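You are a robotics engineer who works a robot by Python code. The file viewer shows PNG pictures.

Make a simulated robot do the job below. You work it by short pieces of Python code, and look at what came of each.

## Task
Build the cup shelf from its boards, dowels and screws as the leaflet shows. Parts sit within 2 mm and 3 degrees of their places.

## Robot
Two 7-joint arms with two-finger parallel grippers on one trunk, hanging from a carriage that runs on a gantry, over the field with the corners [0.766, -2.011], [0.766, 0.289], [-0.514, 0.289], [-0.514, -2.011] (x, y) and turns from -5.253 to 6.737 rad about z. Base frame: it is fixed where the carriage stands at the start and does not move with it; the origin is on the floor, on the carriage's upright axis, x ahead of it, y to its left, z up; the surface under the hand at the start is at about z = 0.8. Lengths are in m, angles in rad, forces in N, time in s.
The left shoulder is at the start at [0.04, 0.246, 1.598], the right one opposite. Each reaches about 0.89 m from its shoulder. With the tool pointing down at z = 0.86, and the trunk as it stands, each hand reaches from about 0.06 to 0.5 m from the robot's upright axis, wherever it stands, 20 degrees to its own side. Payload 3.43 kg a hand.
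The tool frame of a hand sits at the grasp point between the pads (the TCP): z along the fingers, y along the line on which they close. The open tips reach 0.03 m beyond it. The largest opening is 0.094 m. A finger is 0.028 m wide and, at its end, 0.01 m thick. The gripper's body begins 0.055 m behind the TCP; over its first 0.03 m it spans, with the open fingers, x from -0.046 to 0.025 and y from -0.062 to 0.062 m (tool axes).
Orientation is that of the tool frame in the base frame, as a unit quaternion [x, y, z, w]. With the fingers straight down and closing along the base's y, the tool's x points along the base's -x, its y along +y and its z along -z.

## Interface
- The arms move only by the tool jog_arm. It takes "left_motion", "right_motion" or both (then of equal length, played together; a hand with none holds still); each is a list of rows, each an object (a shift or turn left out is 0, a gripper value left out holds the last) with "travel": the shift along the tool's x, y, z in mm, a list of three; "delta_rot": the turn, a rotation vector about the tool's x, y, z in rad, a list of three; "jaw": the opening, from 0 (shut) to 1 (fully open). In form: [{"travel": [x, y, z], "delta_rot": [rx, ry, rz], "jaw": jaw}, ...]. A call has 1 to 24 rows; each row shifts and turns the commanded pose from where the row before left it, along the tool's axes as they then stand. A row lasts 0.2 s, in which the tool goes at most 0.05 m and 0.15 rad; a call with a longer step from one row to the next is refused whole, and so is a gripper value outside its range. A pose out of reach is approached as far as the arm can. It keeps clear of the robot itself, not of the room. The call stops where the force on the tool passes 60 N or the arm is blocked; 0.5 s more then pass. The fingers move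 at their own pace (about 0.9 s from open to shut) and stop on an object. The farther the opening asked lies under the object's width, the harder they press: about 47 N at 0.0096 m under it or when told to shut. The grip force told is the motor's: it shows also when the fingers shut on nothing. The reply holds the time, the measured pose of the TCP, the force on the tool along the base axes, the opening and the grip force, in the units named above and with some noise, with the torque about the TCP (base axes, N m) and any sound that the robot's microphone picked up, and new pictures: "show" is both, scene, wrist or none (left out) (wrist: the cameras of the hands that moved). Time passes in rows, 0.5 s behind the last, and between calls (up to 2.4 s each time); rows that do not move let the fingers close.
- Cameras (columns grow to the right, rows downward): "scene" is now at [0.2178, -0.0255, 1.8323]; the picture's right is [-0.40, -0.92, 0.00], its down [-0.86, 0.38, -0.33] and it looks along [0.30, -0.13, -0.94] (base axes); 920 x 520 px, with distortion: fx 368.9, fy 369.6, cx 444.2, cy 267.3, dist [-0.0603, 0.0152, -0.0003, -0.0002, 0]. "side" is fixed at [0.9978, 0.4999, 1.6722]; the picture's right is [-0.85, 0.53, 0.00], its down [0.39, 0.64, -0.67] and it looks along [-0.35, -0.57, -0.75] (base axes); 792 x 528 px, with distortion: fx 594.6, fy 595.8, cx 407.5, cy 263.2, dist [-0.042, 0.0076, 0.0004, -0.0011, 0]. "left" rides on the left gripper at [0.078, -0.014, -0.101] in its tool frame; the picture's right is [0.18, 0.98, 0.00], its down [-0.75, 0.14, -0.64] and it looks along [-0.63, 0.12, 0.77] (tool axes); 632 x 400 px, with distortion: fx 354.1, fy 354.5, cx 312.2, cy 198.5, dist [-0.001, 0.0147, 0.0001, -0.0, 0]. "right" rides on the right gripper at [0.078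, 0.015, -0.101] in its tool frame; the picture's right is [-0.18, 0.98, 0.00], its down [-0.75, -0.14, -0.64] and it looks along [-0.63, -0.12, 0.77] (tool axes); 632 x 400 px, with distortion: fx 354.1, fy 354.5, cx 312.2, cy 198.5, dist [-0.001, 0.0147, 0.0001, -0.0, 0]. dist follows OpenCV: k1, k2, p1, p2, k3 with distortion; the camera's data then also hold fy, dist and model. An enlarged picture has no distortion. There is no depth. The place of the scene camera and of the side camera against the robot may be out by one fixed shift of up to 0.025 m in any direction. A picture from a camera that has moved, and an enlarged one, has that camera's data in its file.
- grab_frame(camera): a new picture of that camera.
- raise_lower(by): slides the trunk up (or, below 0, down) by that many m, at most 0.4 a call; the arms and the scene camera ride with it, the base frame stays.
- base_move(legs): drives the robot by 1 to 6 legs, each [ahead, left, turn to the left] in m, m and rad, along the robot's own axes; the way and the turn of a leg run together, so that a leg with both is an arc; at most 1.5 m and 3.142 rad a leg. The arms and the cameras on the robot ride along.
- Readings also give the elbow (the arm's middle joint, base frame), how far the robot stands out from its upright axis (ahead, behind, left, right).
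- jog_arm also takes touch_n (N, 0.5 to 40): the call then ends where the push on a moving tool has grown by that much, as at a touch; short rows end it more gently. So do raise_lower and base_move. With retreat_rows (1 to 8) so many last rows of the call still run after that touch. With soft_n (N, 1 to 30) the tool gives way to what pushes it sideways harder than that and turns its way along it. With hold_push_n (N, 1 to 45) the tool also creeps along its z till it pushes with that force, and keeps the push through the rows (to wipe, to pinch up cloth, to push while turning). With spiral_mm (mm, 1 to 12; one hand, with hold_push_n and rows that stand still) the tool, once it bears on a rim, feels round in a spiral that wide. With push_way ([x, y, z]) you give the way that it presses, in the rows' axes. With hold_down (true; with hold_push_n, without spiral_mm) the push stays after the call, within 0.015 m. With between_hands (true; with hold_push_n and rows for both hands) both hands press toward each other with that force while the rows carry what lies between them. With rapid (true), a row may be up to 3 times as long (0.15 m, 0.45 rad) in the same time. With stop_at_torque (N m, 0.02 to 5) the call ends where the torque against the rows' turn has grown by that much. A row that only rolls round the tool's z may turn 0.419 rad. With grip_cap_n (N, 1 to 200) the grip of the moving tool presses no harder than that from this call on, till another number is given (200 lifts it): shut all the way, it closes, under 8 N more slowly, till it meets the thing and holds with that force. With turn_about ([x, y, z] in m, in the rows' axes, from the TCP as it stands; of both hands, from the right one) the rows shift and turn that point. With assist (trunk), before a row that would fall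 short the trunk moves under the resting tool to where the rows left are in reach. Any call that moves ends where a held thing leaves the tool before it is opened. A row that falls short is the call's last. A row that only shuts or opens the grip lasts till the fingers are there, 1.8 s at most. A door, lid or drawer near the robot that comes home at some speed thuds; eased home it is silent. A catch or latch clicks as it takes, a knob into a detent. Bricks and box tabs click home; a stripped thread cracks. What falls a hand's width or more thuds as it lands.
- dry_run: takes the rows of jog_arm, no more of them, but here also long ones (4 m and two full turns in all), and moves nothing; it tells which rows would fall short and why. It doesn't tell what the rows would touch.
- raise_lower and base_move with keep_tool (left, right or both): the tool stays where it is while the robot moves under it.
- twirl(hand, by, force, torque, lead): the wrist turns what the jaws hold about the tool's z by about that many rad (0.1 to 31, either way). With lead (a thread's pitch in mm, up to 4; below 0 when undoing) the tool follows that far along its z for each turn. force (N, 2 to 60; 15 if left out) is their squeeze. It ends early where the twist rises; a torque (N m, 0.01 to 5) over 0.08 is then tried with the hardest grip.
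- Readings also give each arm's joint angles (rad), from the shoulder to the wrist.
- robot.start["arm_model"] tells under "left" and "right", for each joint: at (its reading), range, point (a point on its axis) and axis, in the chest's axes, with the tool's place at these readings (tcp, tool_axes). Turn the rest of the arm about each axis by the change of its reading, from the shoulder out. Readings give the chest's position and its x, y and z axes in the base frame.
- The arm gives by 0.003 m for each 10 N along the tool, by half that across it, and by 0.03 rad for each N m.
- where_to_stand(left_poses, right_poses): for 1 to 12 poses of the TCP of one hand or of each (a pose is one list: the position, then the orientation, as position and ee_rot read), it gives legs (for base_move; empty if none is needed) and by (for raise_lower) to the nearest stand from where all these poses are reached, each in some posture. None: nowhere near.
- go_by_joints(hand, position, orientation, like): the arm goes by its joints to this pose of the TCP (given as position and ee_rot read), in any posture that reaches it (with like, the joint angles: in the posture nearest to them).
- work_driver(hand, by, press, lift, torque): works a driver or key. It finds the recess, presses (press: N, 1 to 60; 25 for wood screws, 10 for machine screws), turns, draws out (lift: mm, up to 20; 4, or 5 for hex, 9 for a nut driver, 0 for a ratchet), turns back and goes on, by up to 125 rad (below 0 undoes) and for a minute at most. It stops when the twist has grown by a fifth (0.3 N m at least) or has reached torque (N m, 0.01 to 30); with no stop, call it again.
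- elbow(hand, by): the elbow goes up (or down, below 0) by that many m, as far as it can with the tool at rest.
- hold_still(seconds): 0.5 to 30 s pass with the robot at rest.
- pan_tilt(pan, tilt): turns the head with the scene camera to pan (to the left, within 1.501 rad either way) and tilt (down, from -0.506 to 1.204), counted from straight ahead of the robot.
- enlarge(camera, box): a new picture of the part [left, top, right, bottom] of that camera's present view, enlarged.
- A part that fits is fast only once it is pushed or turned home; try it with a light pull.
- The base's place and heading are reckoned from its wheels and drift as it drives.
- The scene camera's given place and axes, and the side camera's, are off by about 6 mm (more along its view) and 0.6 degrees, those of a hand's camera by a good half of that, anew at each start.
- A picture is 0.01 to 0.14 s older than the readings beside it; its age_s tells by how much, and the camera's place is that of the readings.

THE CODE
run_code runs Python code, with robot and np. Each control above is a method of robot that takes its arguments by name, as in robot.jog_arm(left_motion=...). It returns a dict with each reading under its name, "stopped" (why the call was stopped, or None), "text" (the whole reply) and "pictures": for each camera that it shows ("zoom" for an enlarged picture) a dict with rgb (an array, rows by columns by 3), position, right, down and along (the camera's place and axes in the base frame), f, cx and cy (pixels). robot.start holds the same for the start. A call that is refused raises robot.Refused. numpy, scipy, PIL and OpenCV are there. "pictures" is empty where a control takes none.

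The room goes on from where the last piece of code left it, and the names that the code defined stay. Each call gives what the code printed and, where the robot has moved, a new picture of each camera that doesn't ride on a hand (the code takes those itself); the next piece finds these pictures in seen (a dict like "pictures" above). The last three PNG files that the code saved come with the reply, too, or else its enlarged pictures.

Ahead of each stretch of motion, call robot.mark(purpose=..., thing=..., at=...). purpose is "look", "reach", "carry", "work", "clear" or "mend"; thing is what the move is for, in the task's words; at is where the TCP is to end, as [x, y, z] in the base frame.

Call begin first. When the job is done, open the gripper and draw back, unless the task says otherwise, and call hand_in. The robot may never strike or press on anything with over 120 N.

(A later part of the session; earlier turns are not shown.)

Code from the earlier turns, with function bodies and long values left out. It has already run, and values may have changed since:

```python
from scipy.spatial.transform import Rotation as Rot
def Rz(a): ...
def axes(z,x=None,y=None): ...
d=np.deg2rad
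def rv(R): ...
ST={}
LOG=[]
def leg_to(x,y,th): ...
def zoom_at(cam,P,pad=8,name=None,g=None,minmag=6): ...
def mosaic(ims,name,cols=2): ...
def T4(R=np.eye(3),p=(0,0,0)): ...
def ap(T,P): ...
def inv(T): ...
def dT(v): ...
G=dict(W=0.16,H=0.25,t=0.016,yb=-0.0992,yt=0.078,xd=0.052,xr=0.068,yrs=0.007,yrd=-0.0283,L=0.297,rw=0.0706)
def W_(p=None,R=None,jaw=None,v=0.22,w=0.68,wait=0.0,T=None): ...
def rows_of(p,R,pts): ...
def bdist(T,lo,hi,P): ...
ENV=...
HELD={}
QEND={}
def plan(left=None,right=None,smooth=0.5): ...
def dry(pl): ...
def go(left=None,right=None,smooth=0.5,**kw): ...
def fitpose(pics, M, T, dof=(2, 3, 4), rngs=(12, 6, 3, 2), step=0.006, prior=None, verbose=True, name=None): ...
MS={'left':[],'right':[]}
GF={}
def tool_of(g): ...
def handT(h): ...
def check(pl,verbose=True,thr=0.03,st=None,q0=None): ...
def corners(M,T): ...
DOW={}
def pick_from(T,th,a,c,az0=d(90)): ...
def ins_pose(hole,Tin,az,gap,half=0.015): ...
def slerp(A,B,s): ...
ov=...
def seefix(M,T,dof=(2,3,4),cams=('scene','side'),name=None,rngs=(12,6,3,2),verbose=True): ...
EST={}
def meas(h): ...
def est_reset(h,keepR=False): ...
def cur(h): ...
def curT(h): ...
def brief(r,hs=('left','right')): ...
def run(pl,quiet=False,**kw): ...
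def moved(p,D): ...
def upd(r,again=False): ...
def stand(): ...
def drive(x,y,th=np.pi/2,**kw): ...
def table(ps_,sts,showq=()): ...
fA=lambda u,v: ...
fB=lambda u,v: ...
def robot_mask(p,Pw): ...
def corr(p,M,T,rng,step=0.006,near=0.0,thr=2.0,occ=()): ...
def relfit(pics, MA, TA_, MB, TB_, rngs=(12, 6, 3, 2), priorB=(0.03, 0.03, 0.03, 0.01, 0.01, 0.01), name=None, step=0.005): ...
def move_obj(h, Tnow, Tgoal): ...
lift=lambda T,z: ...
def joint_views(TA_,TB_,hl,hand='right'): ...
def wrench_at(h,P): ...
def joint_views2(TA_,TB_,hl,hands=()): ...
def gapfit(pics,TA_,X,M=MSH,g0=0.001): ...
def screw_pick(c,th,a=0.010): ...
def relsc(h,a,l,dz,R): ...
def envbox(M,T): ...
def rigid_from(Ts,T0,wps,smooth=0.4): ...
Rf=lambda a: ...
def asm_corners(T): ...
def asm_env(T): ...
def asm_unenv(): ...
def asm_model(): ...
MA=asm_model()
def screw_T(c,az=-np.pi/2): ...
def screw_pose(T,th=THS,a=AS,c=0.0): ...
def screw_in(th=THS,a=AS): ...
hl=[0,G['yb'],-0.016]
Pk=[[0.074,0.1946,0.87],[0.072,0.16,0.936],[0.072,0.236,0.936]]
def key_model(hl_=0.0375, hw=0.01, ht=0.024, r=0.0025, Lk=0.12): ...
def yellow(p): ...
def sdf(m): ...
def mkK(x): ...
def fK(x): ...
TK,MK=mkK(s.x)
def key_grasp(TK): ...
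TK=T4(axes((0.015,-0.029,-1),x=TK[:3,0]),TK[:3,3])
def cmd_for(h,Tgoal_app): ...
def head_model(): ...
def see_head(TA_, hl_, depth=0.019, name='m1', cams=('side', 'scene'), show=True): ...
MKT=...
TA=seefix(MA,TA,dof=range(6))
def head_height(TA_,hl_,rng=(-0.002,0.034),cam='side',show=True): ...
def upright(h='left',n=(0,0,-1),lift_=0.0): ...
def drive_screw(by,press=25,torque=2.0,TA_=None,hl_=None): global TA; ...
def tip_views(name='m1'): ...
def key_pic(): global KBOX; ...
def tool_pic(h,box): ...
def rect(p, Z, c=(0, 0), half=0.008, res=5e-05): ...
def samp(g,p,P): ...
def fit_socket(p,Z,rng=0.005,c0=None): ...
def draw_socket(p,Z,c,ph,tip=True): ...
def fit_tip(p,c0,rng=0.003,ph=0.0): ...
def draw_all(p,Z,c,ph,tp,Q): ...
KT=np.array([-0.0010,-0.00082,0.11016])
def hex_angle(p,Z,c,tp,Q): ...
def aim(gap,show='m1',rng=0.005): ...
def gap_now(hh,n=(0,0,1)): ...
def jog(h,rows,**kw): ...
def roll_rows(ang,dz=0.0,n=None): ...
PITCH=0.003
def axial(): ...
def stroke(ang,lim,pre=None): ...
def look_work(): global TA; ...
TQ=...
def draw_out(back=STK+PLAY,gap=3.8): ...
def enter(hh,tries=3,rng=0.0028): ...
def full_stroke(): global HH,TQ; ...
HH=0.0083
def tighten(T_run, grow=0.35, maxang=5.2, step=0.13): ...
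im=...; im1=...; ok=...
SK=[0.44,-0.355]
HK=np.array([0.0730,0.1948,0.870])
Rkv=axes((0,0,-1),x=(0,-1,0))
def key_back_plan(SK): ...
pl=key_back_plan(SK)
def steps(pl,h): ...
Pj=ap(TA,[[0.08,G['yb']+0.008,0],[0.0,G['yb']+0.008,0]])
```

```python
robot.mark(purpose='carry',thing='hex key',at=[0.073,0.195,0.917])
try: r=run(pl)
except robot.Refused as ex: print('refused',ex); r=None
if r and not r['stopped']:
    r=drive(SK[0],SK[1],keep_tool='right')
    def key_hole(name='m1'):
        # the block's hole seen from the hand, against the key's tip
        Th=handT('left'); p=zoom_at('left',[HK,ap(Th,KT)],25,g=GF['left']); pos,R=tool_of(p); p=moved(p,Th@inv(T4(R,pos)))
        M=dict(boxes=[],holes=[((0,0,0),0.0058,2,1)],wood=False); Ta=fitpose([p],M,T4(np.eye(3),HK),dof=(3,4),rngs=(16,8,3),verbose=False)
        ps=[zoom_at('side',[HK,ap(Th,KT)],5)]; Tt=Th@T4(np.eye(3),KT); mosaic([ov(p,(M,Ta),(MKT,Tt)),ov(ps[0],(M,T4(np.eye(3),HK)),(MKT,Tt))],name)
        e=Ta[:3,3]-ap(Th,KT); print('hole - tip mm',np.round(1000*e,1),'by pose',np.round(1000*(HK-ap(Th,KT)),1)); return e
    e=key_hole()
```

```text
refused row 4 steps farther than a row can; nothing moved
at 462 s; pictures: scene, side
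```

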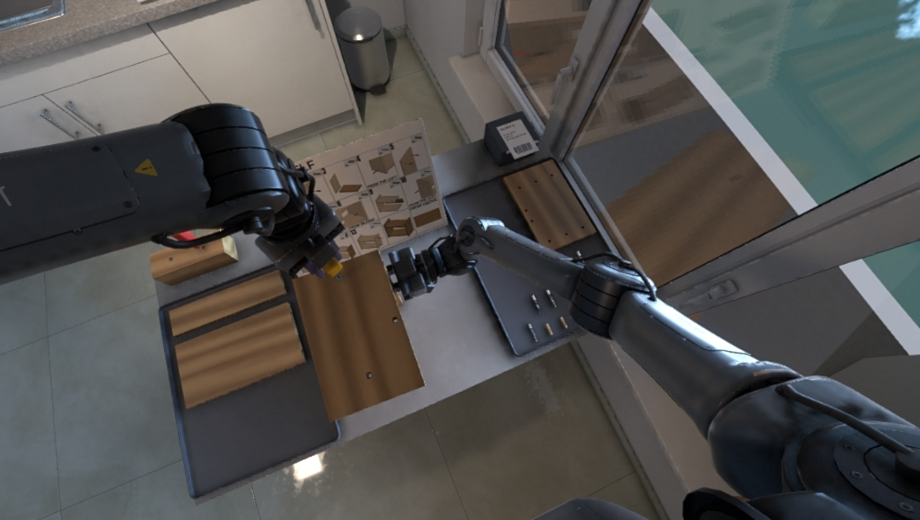

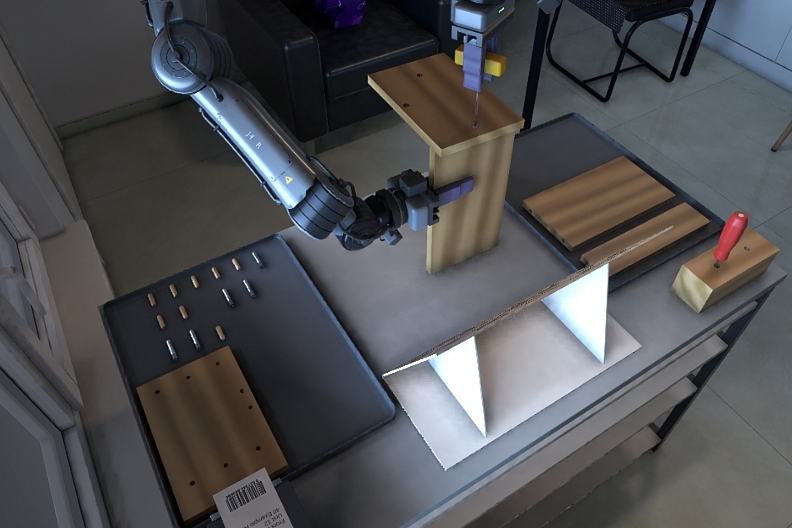

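```python
def key_back_plan(SK):
    s=stand(); dS=np.array([SK[0]-s[0],SK[1]-s[1],0]); p0,R0=cur('left'); t=HK+[0,0,0.03]-Rkv@KT-dS
    a=rv(R0.T@Rkv)[2]; q7=ST['left_joint angles'][6]; cands=[a-2*np.pi,a,a+2*np.pi]; a=min(cands,key=lambda v:abs(q7-v-2.6))
    mid=lambda s_: slerp(R0@Rz(a*s_),Rkv@Rz(-a*(1-s_)),s_)
    return plan(left=[W_(p0+[0,0,0.015],v=0.05),W_(p0+[-0.06,0.01,0.04],mid(0.22)),W_([0.33,(p0[1]+t[1])/2,p0[2]+0.01],mid(0.5)),W_(t+[0.03,0,0.08],mid(0.85)),W_(t,Rkv)],smooth=0.35)
def key_hole(name='m1'):
    Th=handT('left'); p=zoom_at('left',[HK,ap(Th,KT)],25,g=GF['left']); pos,R=tool_of(p); p=moved(p,Th@inv(T4(R,pos)))
    M=dict(boxes=[],holes=[((0,0,0),0.0058,2,1)],wood=False); Ta=fitpose([p],M,T4(np.eye(3),HK),dof=(3,4),rngs=(16,8,3),verbose=False)
    ps=[zoom_at('side',[HK,ap(Th,KT)],5)]; Tt=Th@T4(np.eye(3),KT); mosaic([ov(p,(M,Ta),(MKT,Tt)),ov(ps[0],(M,T4(np.eye(3),HK)),(MKT,Tt))],name)
    e=Ta[:3,3]-ap(Th,KT); print('hole - tip mm',np.round(1000*e,1),'by pose',np.round(1000*(HK-ap(Th,KT)),1)); return e
pl=key_back_plan(SK); rep=check(pl); r=dry(pl)
if 'every row' in r['text']:
    r=run(pl)
    if not r['stopped']: r=drive(SK[0],SK[1],keep_tool='right'); e=key_hole()
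```

```text
left 24 rows, margin 0.23 (j5@12), short 0.000, q [ 1.31  0.69 -1.88  1.09 -1.06  0.03  2.01] elbow [ 0.12 -0.28  1.41]
  near: ['left held-sideL 0mm@0', 'left held-shA 16mm@0']
dry: every row is in reach
left p [ 0.1949 -0.0397  1.0086] F [-0.1, 0.1, -1.2] T [-0.03, 0.02, 0.01] w 0.0255 gf 47 q [ 1.4   0.66 -2.06  1.13 -0.96  0.12  2.1 ] | off mm [ 0.3 -0.2 -1.6] mrad [ 2.  0. -3.]
   ['time: 467.1'] chest z 1.4958
left p [0.0711 0.1917 1.01  ] F [-0.1, -0.7, -0.9] T [-0.01, 0.0, 0.0] w 0.0254 gf 47 q [ 1.4   0.66 -2.06  1.13 -0.97  0.12  2.1 ] | off mm [0. 0. 0.] mrad [0. 0. 0.]
right p [ 0.5366 -0.1225  1.0074] F [1.6, 0.1, -0.5] T [0.4, 0.18, 0.01] w 0.0203 gf 47 q [-0.11  0.74 -0.72  1.55 -0.83  0.78 -0.11] | off mm [0. 0. 0.] mrad [0. 0. 0.]
   ['time: 473.0'] chest z 1.4966
   stand [ 0.4365 -0.3553  1.5731  1.4966]
hole - tip mm [  1.5   3.1 -29.2] by pose [  0.7   1.4 -29.2]
at 473 s; pictures: scene, side, m1.png
```

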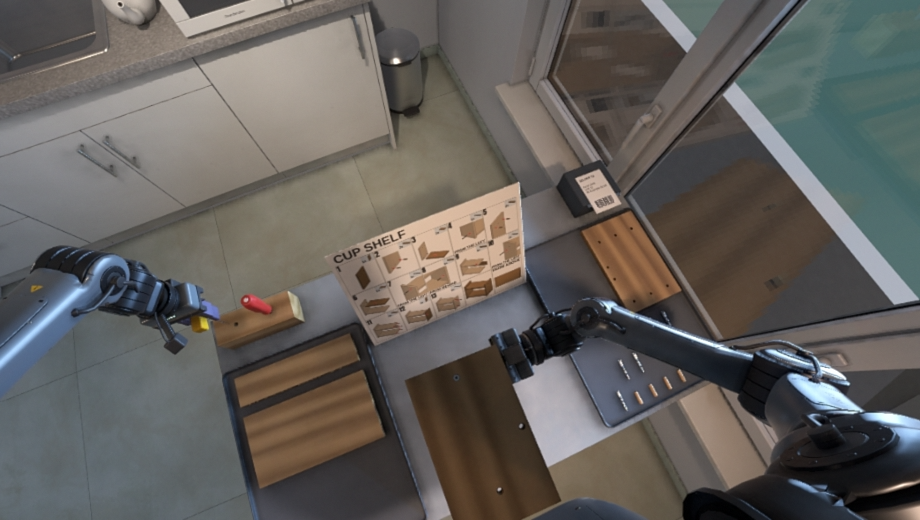

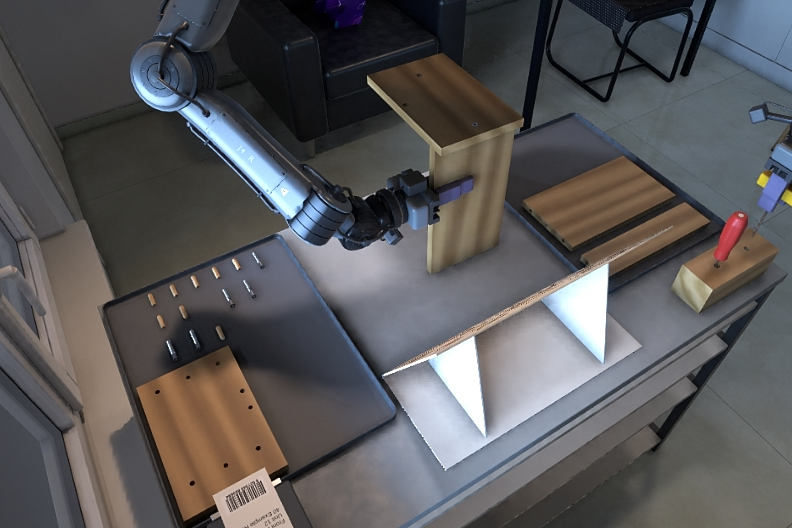

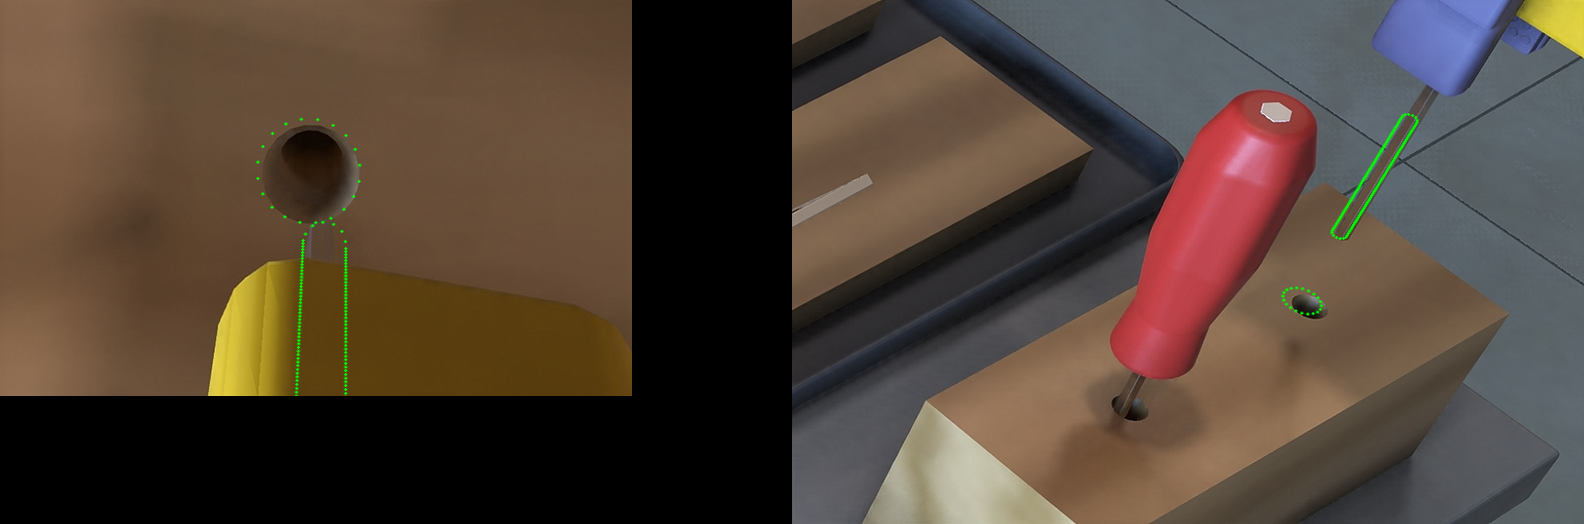

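```python
def key_put(e):
    p0,R0=cur('left'); t=p0+[e[0],e[1],0]; t[2]=0.9178
    r=go(left=[W_([t[0],t[1],p0[2]-0.018],v=0.06),W_(t+[0,0,0.012],v=0.1),W_(t,v=0.03)],smooth=0.25)
    if r['stopped'] or np.linalg.norm(ST['left_wrist_force'])>6: return False
    HELD.pop('left'); robot.mark(purpose='clear',thing='hex key',at=[float(v) for v in t+[0,0,0.09]])
    r=go(left=[W_(jaw=0.5,wait=0.45),W_(t+[0,0,0.09],v=0.18)],smooth=0.25); return not r['stopped']
def see_key():
    global TK
    ps=[zoom_at(c,Pk,3) for c in ('side','scene')]+[zoom_at('left',corners(MK,TK),30,g=GF['left'])]
    TK=fitpose(ps,MK,TK,dof=range(6),rngs=(20,10,5,2),prior=[0.05,0.05,0.1,0.01,0.01,0.002]); mosaic([ov(p,(MK,TK)) for p in ps],'m1'); return TK
HK=np.array([0.0733,0.1966,0.8695])
if key_put(e): see_key()
```

```text
left p [0.0725 0.1965 0.917 ] F [-0.5, 0.9, -0.6] T [-0.04, -0.03, 0.03] w 0.0254 gf 47 q [ 1.18  0.47 -2.07  0.74 -0.84  0.21  2.01] | off mm [-0.1  1.7 -0.8] mrad [-0.  0. -1.]
   ['time: 474.8'] chest z 1.4966
left p [0.0716 0.1952 1.0073] F [-0.6, 0.6, 1.3] T [0.03, -0.02, 0.01] w 0.0465 gf 0 q [ 1.38  0.65 -2.04  1.1  -0.98  0.11  2.09] | off mm [-1.   0.4 -0.5] mrad [ 0. -0. -0.]
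   ['time: 477.1'] chest z 1.4977
   side 65 pts, median |e| 0.34 px
   scene 55 pts, median |e| 0.63 px
   left 81 pts, median |e| 0.22 px
  pose [0.0719 0.1932 0.935 ] euler zyx deg [ -89.48    2.01 -176.73]
at 477 s; pictures: scene, side, m1.png
```

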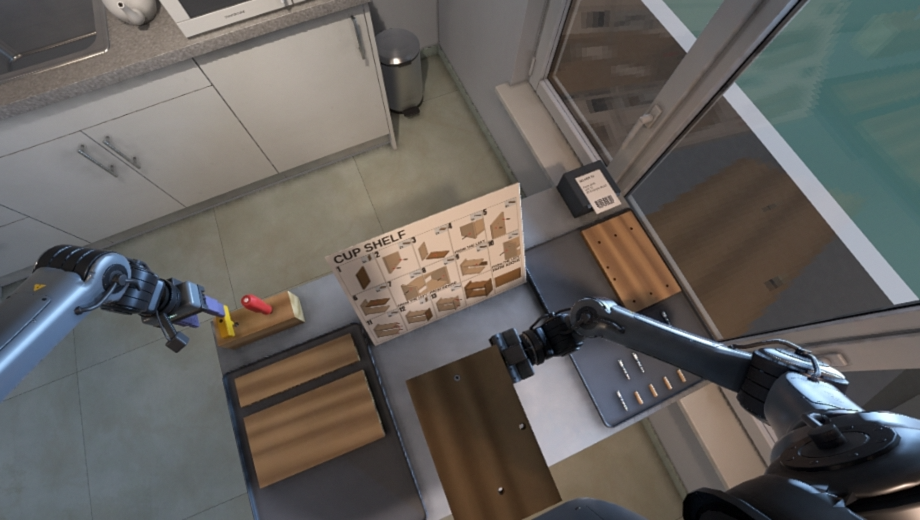

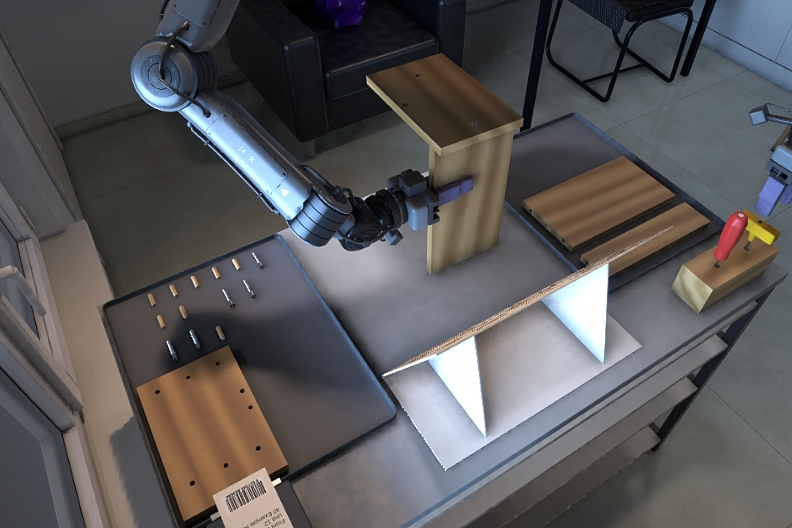

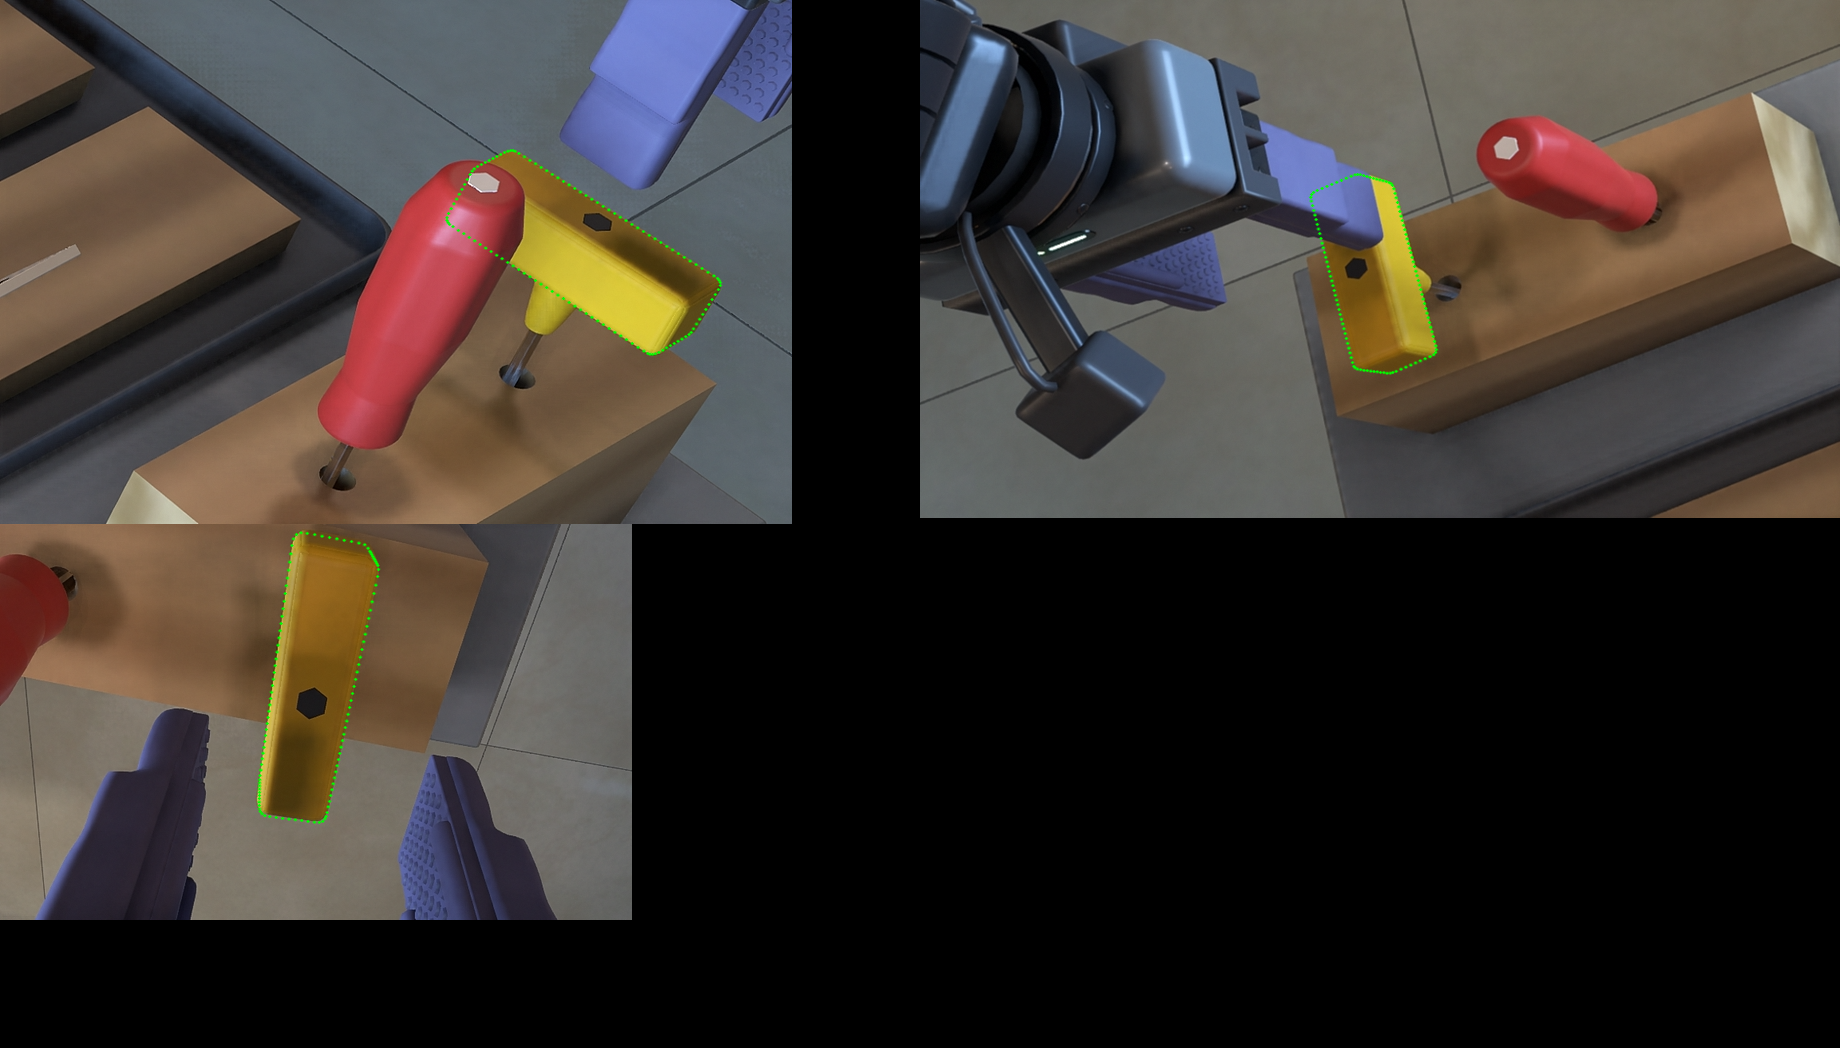

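```python
for l in LOG:
    if l['time'] in (78.1,86.8,108.6,133.1): print(l['time'],l['robot x, y, heading'],l['chest position'][2],np.round(l['right_joint angles'],2),np.round(l['left_joint angles'],2))
ENV['key']=(TK,np.array([-0.0375,-0.01,0]),np.array([0.0375,0.01,0.024]))
robot.mark(purpose='reach',thing='bottom shelf',at=[0.455,-0.122,1.005])
r=drive(0.53,-0.52,keep_tool='right'); look_work(); print(TA)
gL=ap(TA,[-0.044,G['yb'],0.092]); RgL=axes(TA[:3,0],x=TA[:3,2]); p0,R0=cur('left')
plL=plan(left=[W_([0.27,-0.06,1.03],slerp(R0,RgL,0.55)),W_(gL-0.10*RgL[:,2]+[0,0,0.005],RgL),W_(gL,v=0.12)],smooth=0.35); check(plL); dry(plL); qL=QEND['left'].copy()
T0=TA@T4(np.eye(3),[0,G['yb'],0.092]); XA=inv(T0)@TA; c0=T0[:3,3]
SF=[0.53,-0.70]; dS=np.array([SF[0]-stand()[0],SF[1]-stand()[1],0]); c1=np.array([0.544,-0.24+G['yb'],0.816+0.092])-dS; print(c0,c1)
def flipback_wps(c0,R0,c1):
    return [W_(c0+[0,0,0.025],R0,v=0.1),W_(c0*0.7+c1*0.3+[0,0,0.09],Rf(125)),W_([c0[0]*0.3+c1[0]*0.7,c0[1]*0.3+c1[1]*0.7,1.078],Rf(65)),W_([c1[0],c1[1],1.03],Rf(25)),W_(c1+[0,0,0.02],Rf(0))]
pl,TT=rigid_from({'left':T4(RgL,gL),'right':curT('right')},T0,flipback_wps(c0,T0[:3,:3],c1)); asm_unenv(); check(pl,q0={'left':qL}); asm_env(TA)
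print('lowest',np.round([asm_corners(T@XA)[:,2].min()-0.8 for T in TT],3)); print('leaflet',np.round([bdist(*ENV['leaflet'],asm_corners(T@XA)).min() for T in TT],3))
```

```text
78.1 [0.4926, -0.5736, 1.568] 1.438 [-0.28  0.96 -0.79  1.46  0.5  -0.09 -2.1 ] [-0.36 -0.19  0.19  2.16 -0.49 -1.8   0.24]
86.8 [0.4926, -0.5736, 1.568] 1.4396 [-0.18  0.61 -0.5   1.73 -0.95 -0.4  -0.05] [-0.36 -0.19  0.19  2.16 -0.49 -1.8   0.24]
108.6 [np.float64(0.17788226457381906), np.float64(-0.5727685758728395), np.float64(1.5688254572958844)] 1.3712 [ 0.71  0.61 -1.37  1.92 -1.27 -0.67 -0.5 ] [ 0.79  0.74 -1.46  1.97 -1.18 -0.6  -0.57]
133.1 [np.float64(0.5269723920903774), np.float64(-0.7010580624147225), np.float64(1.5690718562081287)] 1.4995 [ 0.51  0.42 -1.58  0.45  0.07  1.54 -2.57] [ 1.52  0.1  -1.96  1.73 -1.18 -0.11 -1.53]
left p [0.1679 0.0311 1.0081] F [-0.1, -1.1, 0.1] T [0.0, -0.02, -0.02] w 0.0465 gf 0 q [ 1.38  0.65 -2.04  1.1  -0.98  0.11  2.08] | off mm [0. 0. 0.] mrad [0. 0. 0.]
right p [ 0.5371 -0.1221  1.007 ] F [1.8, -0.5, 0.8] T [0.23, 0.17, 0.16] w 0.0203 gf 47 q [ 0.36  0.41 -0.87  1.09 -0.89  0.76 -0.04] | off mm [0. 0. 0.] mrad [0. 0. 0.]
   ['time: 481.7'] chest z 1.4971
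   stand [ 0.5309 -0.5186  1.5701  1.4971]
[[ 0.9995 -0.0316  0.0009  0.4976]
 [-0.0316 -0.9994  0.0136 -0.2205]
 [ 0.0005 -0.0137 -0.9999  1.096 ]
 [ 0.      0.      0.      1.    ]]
left 22 rows, margin 0.51 (j5@0), short 0.000, q [ 0.7   0.64 -1.72  1.19  0.19  1.04  0.76] elbow [ 0.11 -0.29  1.27]
  near: ['left fing-shA 15mm@18', 'left body-shA 19mm@21', 'L/R fing-fing 20mm@21']
dry: every row is in reach
[ 0.5008 -0.1201  1.0054] [ 0.5449 -0.1578  0.908 ]
left 27 rows, margin 0.42 (j3@22), short 0.000, q [ 0.58  0.34 -1.98  0.75  0.83  1.04 -1.96] elbow [ 0.2  -0.31  1.21]
right 27 rows, margin 0.31 (j7@26), short 0.000, q [ 0.51  0.48 -1.54  0.94 -0.09  1.09 -2.69] elbow [ 0.91 -0.32  1.22]
  near: ['L/R fing-fing 20mm@23']
lowest [0.006 0.018 0.029 0.037 0.05  0.066 0.083 0.105 0.13  0.121 0.098 0.08  0.063 0.049 0.038 0.032 0.028 0.024 0.019 0.019 0.023 0.03  0.032 0.027 0.022 0.02
 0.02 ]
leaflet [ 0.13   0.128  0.116  0.097  0.083  0.073  0.066  0.062  0.062  0.065  0.068  0.074  0.085  0.099  0.116  0.134  0.157  0.142  0.112  0.085  0.065  0.048
  0.028  0.006 -0.012 -0.016 -0.012]
at 482 s; pictures: scene, side, 1238_zoom.png, 1240_zoom.png
```

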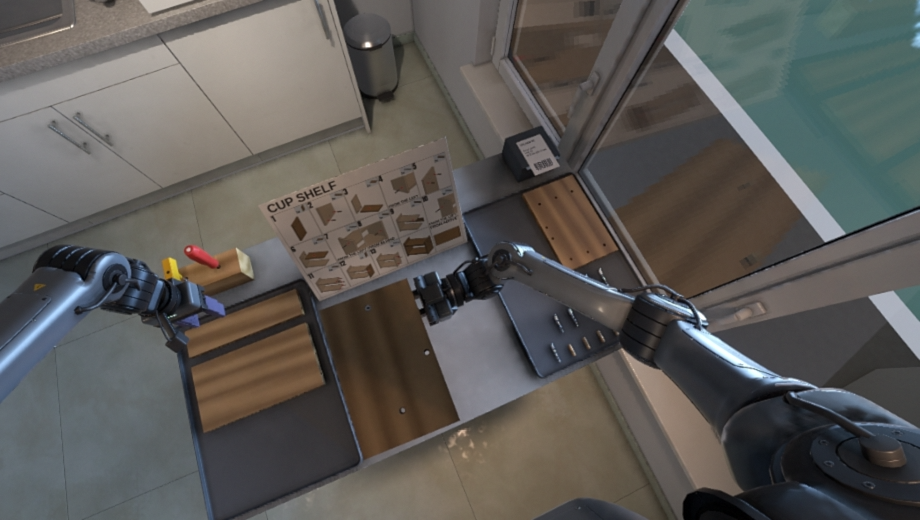

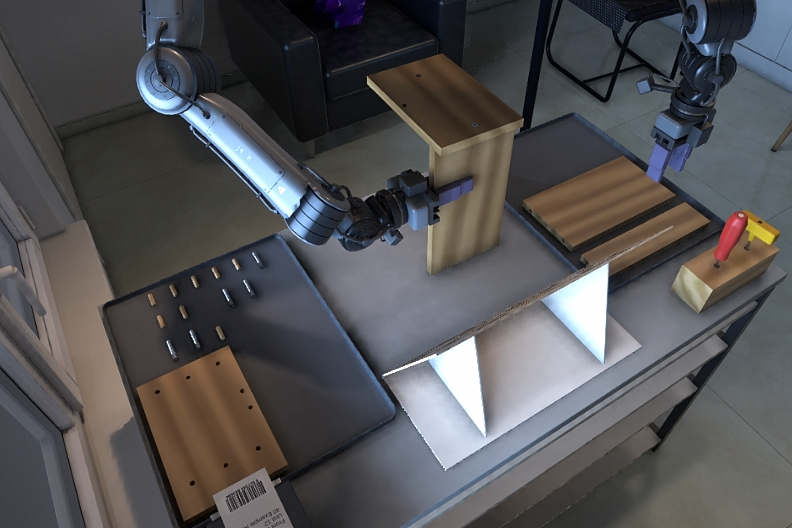

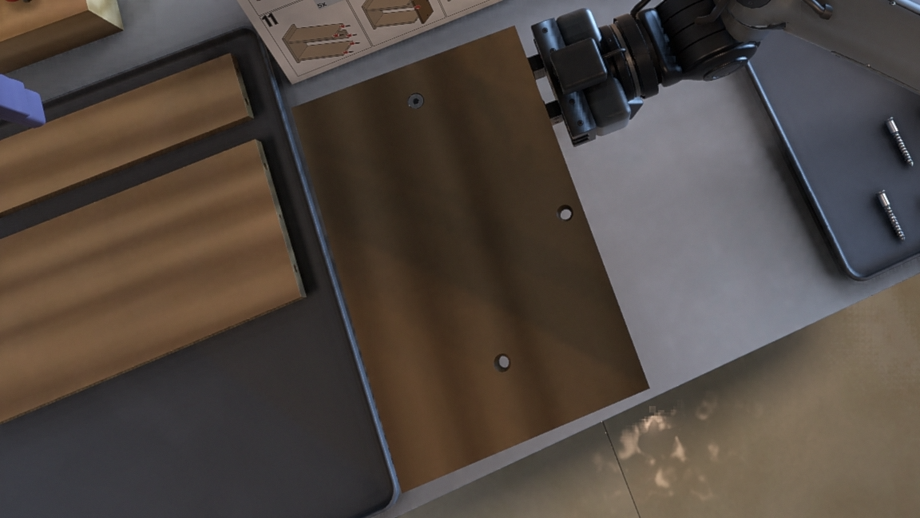

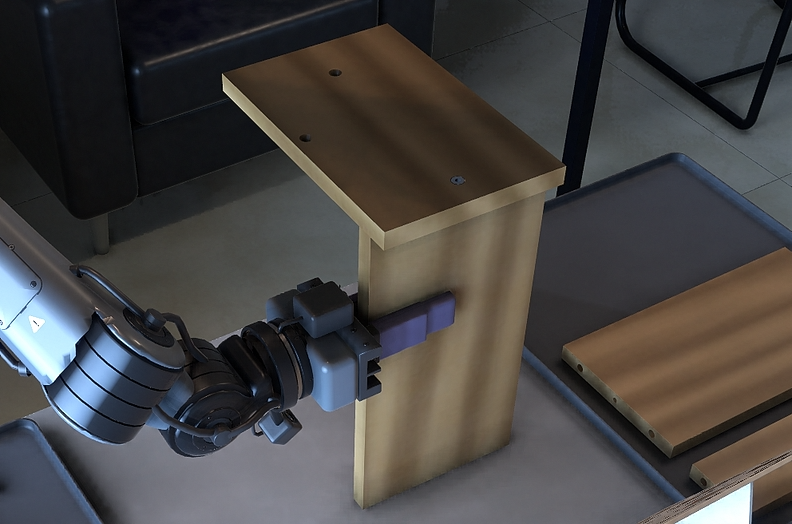

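```python
TLg=T4(np.eye(3),[0.544,-0.24,0.816]); t_=d(55)
Tin0=T4(axes((np.cos(t_),0,np.sin(t_)),x=(0,1,0)),np.array([-0.014,0,0.03])+np.array([np.sin(t_),0,-np.cos(t_)])*0.0037+np.array([np.cos(t_),0,np.sin(t_)])*0.0095)
ps_=[('right',)+pick_from(DOW[k]['T'],d(55),0.0055,0.0) for k in ('f3','m4','m5')]+[('right',)+ins_pose(ap(TLg,[sx*G['xd'],G['yt'],0]),Tin0,d(180),0.0) for sx in(-1,1)]
table(ps_,[(0.53,-0.62,1.497),(0.53,-0.58,1.497),(0.53,-0.60,1.45),(0.56,-0.60,1.497)])
for SF in ([0.53,-0.62],[0.53,-0.60]):
    dS=np.array([SF[0]-stand()[0],SF[1]-stand()[1],0]); Tsh=T4(np.eye(3),dS+[0,0,0.02]); c1=ap(TLg,[0,G['yb'],0.092]); c0=ap(Tsh,T0[:3,3])
    wps=[W_(c0*0.7+c1*0.3+[0,0,0.075],Rf(125)),W_([c0[0]*0.3+c1[0]*0.7,c0[1]*0.3+c1[1]*0.7,1.078],Rf(65)),W_([c1[0],c1[1],1.03],Rf(25)),W_(c1+[0,0,0.015],Rf(0))]
    pl,TT=rigid_from({'left':Tsh@T4(RgL,gL),'right':Tsh@curT('right')},Tsh@T0,wps); asm_unenv(); check(pl,q0={'left':qL},st=[SF[0],SF[1],np.pi/2,1.497]); asm_env(TA)
    print('lowest',np.round([asm_corners(T@XA)[:,2].min()-0.8 for T in TT],3)); print('leaflet',np.round(min([bdist(*ENV['leaflet'],asm_corners(T@XA)).min() for T in TT]),3))
    print('near body',[(round(P[1]-SF[1],2),round(P[2],2)) for P in [asm_corners(T@XA)[np.argmin(asm_corners(T@XA)[:,1])] for T in TT[:14:2]]])
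```

```text
(0.53, -0.62, 1.497) [0.96 0.92 0.92 0.38 0.6 ]
(0.53, -0.58, 1.497) [0.91 0.82 0.85 0.47 0.7 ]
(0.53, -0.6, 1.45) [0.95 0.79 0.81 0.53 0.75]
(0.56, -0.6, 1.497) [0.93 0.83 0.86 0.35 0.59]
left 26 rows, margin 0.37 (j3@21), short 0.000, q [ 0.56  0.45 -2.09  1.02  0.8   0.89 -2.15] elbow [ 0.16 -0.42  1.22]
right 26 rows, margin 0.16 (j7@25), short 0.000, q [ 0.37  0.59 -1.49  1.15 -0.14  0.98 -2.84] elbow [ 0.94 -0.47  1.22]
  near: ['L/R fing-fing 20mm@3']
lowest [0.022 0.027 0.037 0.051 0.066 0.087 0.111 0.134 0.115 0.093 0.075 0.059 0.046 0.037 0.031 0.027 0.023 0.019 0.019 0.023 0.03  0.031 0.025 0.019 0.016 0.015]
leaflet 0.138
near body [(np.float64(0.17), np.float64(1.12)), (np.float64(0.14), np.float64(1.08)), (np.float64(0.13), np.float64(1.03)), (np.float64(0.14), np.float64(0.97)), (np.float64(0.15), np.float64(0.92)), (np.float64(0.19), np.float64(0.88)), (np.float64(0.23), np.float64(1.1))]
left 26 rows, margin 0.36 (j3@21), short 0.000, q [ 0.55  0.47 -2.11  1.08  0.79  0.87 -2.2 ] elbow [ 0.15 -0.41  1.22]
right 26 rows, margin 0.12 (j7@25), short 0.000, q [ 0.33  0.61 -1.47  1.2  -0.15  0.96 -2.88] elbow [ 0.94 -0.46  1.22]
  near: ['L/R fing-fing 20mm@3']
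lowest [0.022 0.027 0.037 0.051 0.066 0.087 0.111 0.134 0.115 0.093 0.075 0.059 0.046 0.037 0.031 0.027 0.023 0.019 0.019 0.023 0.03  0.031 0.025 0.019 0.016 0.015]
leaflet 0.138
near body [(np.float64(0.17), np.float64(1.12)), (np.float64(0.14), np.float64(1.08)), (np.float64(0.13), np.float64(1.03)), (np.float64(0.13), np.float64(0.97)), (np.float64(0.15), np.float64(0.92)), (np.float64(0.18), np.float64(0.88)), (np.float64(0.22), np.float64(1.1))]
at 482 s; pictures: none, as the robot has not moved
```

```python
def edge_grip(h,Pl,Rl,Tw):
    # centre on the board (seen by the standing cameras), then shut
    g=ap(Tw,Pl); Rg=Tw[:3,:3]@Rl; pm,Rm=meas(h); p0,R0=cur(h); e=(g-pm); e=Rg[:,1]*(e@Rg[:,1]); dr=rv(Rg@Rm.T)
    print(h,'off centre mm %.1f'%(1000*e@Rg[:,1]),'mrad',np.round(1000*dr))
    return [W_(p0+0.8*e,Rot.from_rotvec(0.7*dr).as_matrix()@R0,jaw=0,v=0.02),W_(wait=0.55)]
r=run(plL); look_work()
RLf=axes((1,0,0),x=(0,0,1)); RRb=axes((-1,0,0),x=(0,0,1))
if not r['stopped']:
    r=go(left=edge_grip('left',[-0.044,G['yb'],0.092],RLf,TA),smooth=0.1); brief(r,['right'])
```

```text
left p [ 0.4573 -0.1176  1.0052] F [-0.1, 0.7, -0.8] T [0.03, 0.01, 0.01] w 0.0465 gf 0 q [ 0.77  0.6  -1.91  1.15  0.49  1.02  0.98] | off mm [ 0.5  1.1 -0.2] mrad [-3. -2. -2.]
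   ['time: 486.6'] chest z 1.4969
left off centre mm -1.8 mrad [9. 1. 5.]
left p [ 0.4567 -0.1203  1.0049] F [0.1, -1.1, 1.2] T [0.07, 0.42, -0.01] w 0.0203 gf 47 q [ 0.77  0.61 -1.92  1.16  0.49  1.    0.97] | off mm [-0.4 -0.9 -0.4] mrad [3. 0. 2.]
   ['time: 487.6'] chest z 1.4969
right p [ 0.537  -0.1222  1.0073] F [0.1, -0.1, 0.6] T [0.17, -0.03, 0.04] w 0.0203 gf 47 q [ 0.37  0.41 -0.88  1.09 -0.89  0.78 -0.04] | off mm [-0.1 -0.1  0.3] mrad [5. 5. 3.]
   ['time: 487.6'] chest z 1.4969
at 488 s; pictures: scene, side, 1247_zoom.png, 1249_zoom.png
```

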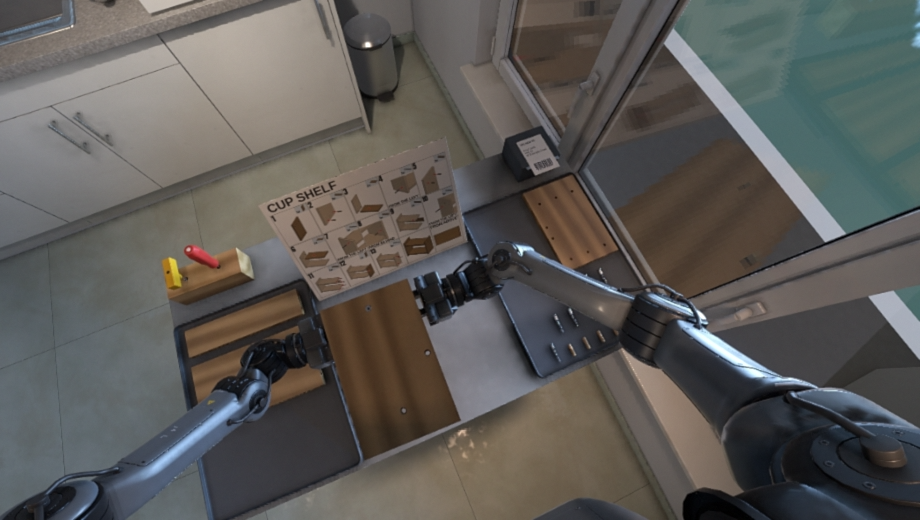

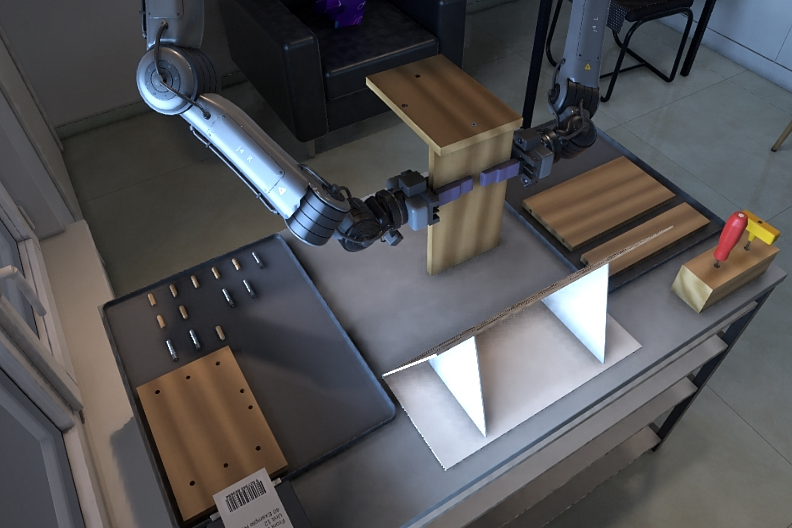

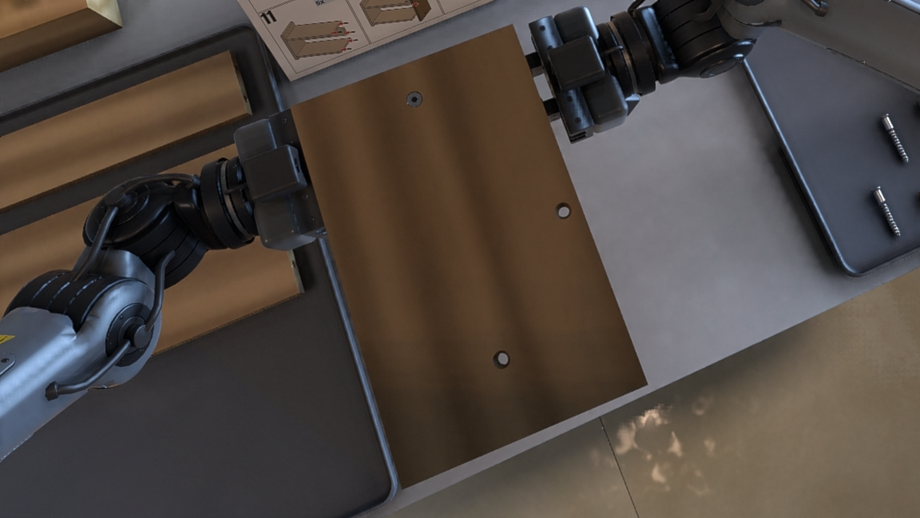

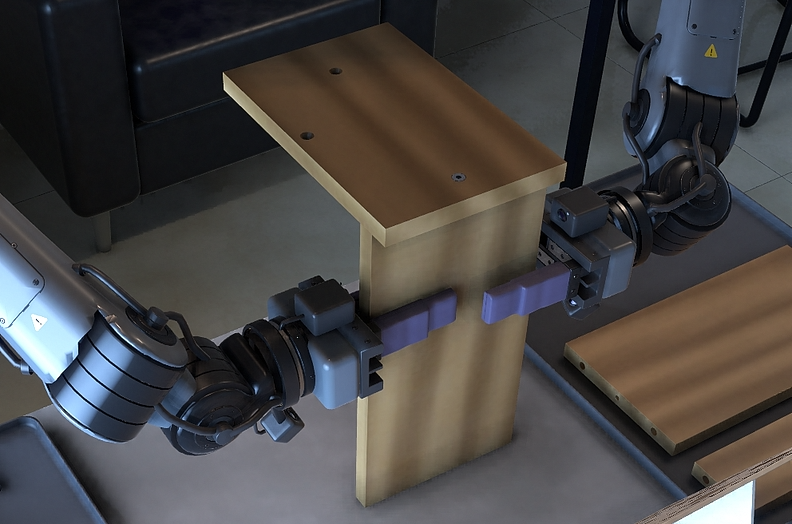

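```python
def drive_loaded(x,y):
    import copy; E=copy.deepcopy(EST); m0={h:meas(h)[0] for h in MS}; th0=stand()[2]
    r=upd(robot.base_move(legs=[leg_to(x,y,np.pi/2)])); sh=np.mean([meas(h)[0]-m0[h] for h in MS],0)
    for h in MS: EST[h]=E[h]; EST[h]['p']=E[h]['p']+sh; EST[h]['P']=E[h]['P']+np.diag([0.0005**2]*3+[0.001**2]*3)
    brief(r); print('   stand',np.round(stand(),4)); return r,sh
def both(T0,wps,smooth=0.4): return rigid_from({h:curT(h) for h in MS},T0,wps,smooth)
look_work(); T0=TA@T4(np.eye(3),[0,G['yb'],0.092]); XA=inv(T0)@TA; asm_unenv()
robot.mark(purpose='carry',thing='left side with bottom shelf',at=[0.581,-0.339,0.908])
pl,TT=both(T0,[W_(T0[:3,3]+[0,0,0.02],T0[:3,:3],v=0.08)],0.2); r=run(pl)
r,sh=drive_loaded(0.53,-0.63); T0=T4(np.eye(3),sh)@TT[-1]
c1=ap(TLg,[0,G['yb'],0.092]); c0=T0[:3,3]
wps=[W_(c0*0.7+c1*0.3+[0,0,0.078],Rf(125)),W_([c0[0]*0.3+c1[0]*0.7,c0[1]*0.3+c1[1]*0.7,1.082],Rf(65)),W_([c1[0],c1[1],1.035],Rf(25)),W_(c1+[0,0,0.018],Rf(0))]
pl,TT=both(T0,wps); check(pl); r=dry(pl); print('lowest',np.round(min([asm_corners(T@XA)[:,2].min()-0.8 for T in TT]),3))
if 'every row' in r['text']:
    r=run(pl); TA=seefix(MA,TT[-1]@XA,dof=range(6),name='m1')
```

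```text
left p [ 0.4555 -0.1208  1.0253] F [-1.4, -0.2, -2.4] T [0.14, -0.21, -0.11] w 0.0203 gf 47 q [ 0.82  0.65 -1.93  1.25  0.48  0.97  0.96] | off mm [-1.4 -1.   0.2] mrad [ 3. -5. -1.]
right p [ 0.5372 -0.1217  1.0271] F [0.9, 0.5, -7.3] T [0.34, 0.06, 0.03] w 0.0203 gf 47 q [ 0.33  0.44 -0.82  1.2  -0.89  0.71  0.01] | off mm [0.  0.3 0.1] mrad [ 8. -1.  1.]
   ['time: 488.6'] chest z 1.4968
left p [ 0.4538 -0.2324  1.0246] F [-1.3, 0.6, -3.0] T [0.12, -0.21, -0.09] w 0.0203 gf 46 q [ 0.82  0.66 -1.93  1.26  0.48  0.96  0.96] | off mm [-1.3 -0.1 -0.3] mrad [ 4. -2.  6.]
right p [ 0.5353 -0.2353  1.0274] F [1.5, -1.6, -7.2] T [0.3, -0.01, 0.17] w 0.0203 gf 47 q [ 0.33  0.44 -0.82  1.2  -0.89  0.71  0.  ] | off mm [-0.1 -0.6  0.6] mrad [ 8. -0.  6.]
   ['time: 490.1'] chest z 1.4966
   stand [ 0.527  -0.6324  1.5711  1.4966]
left 26 rows, margin 0.20 (j3@20), short 0.000, q [ 0.6   0.4  -2.2   0.95  0.96  0.85 -2.  ] elbow [ 0.17 -0.43  1.22]
right 26 rows, margin 0.18 (j7@25), short 0.000, q [ 0.39  0.58 -1.49  1.14 -0.15  0.99 -2.82] elbow [ 0.93 -0.47  1.22]
  near: ['L/R fing-fing 20mm@3']
dry: every row is in reach
lowest 0.018
left p [ 0.5    -0.3375  0.9268] F [-0.7, 1.3, -5.3] T [-0.25, -0.26, 0.06] w 0.0203 gf 47 q [ 0.57  0.44 -2.08  1.    0.82  0.9  -2.1 ] | off mm [0.4 1.1 0.4] mrad [-11. -14.   9.]
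right p [ 0.5808 -0.3368  0.9254] F [0.3, -1.7, -4.2] T [-0.17, 0.36, -0.01] w 0.0203 gf 47 q [ 0.41  0.58 -1.52  1.12 -0.1   1.02 -2.79] | off mm [1.  1.8 0.9] mrad [-4. 12.  8.]
   ['time: 496.2'] chest z 1.4976
   scene 333 pts, median |e| 0.22 px
   side 437 pts, median |e| 0.16 px
  pose [ 0.5427 -0.2395  0.8331] euler zyx deg [ 0.65  0.81 -0.75]
at 496 s; pictures: scene, side, m1.png
```

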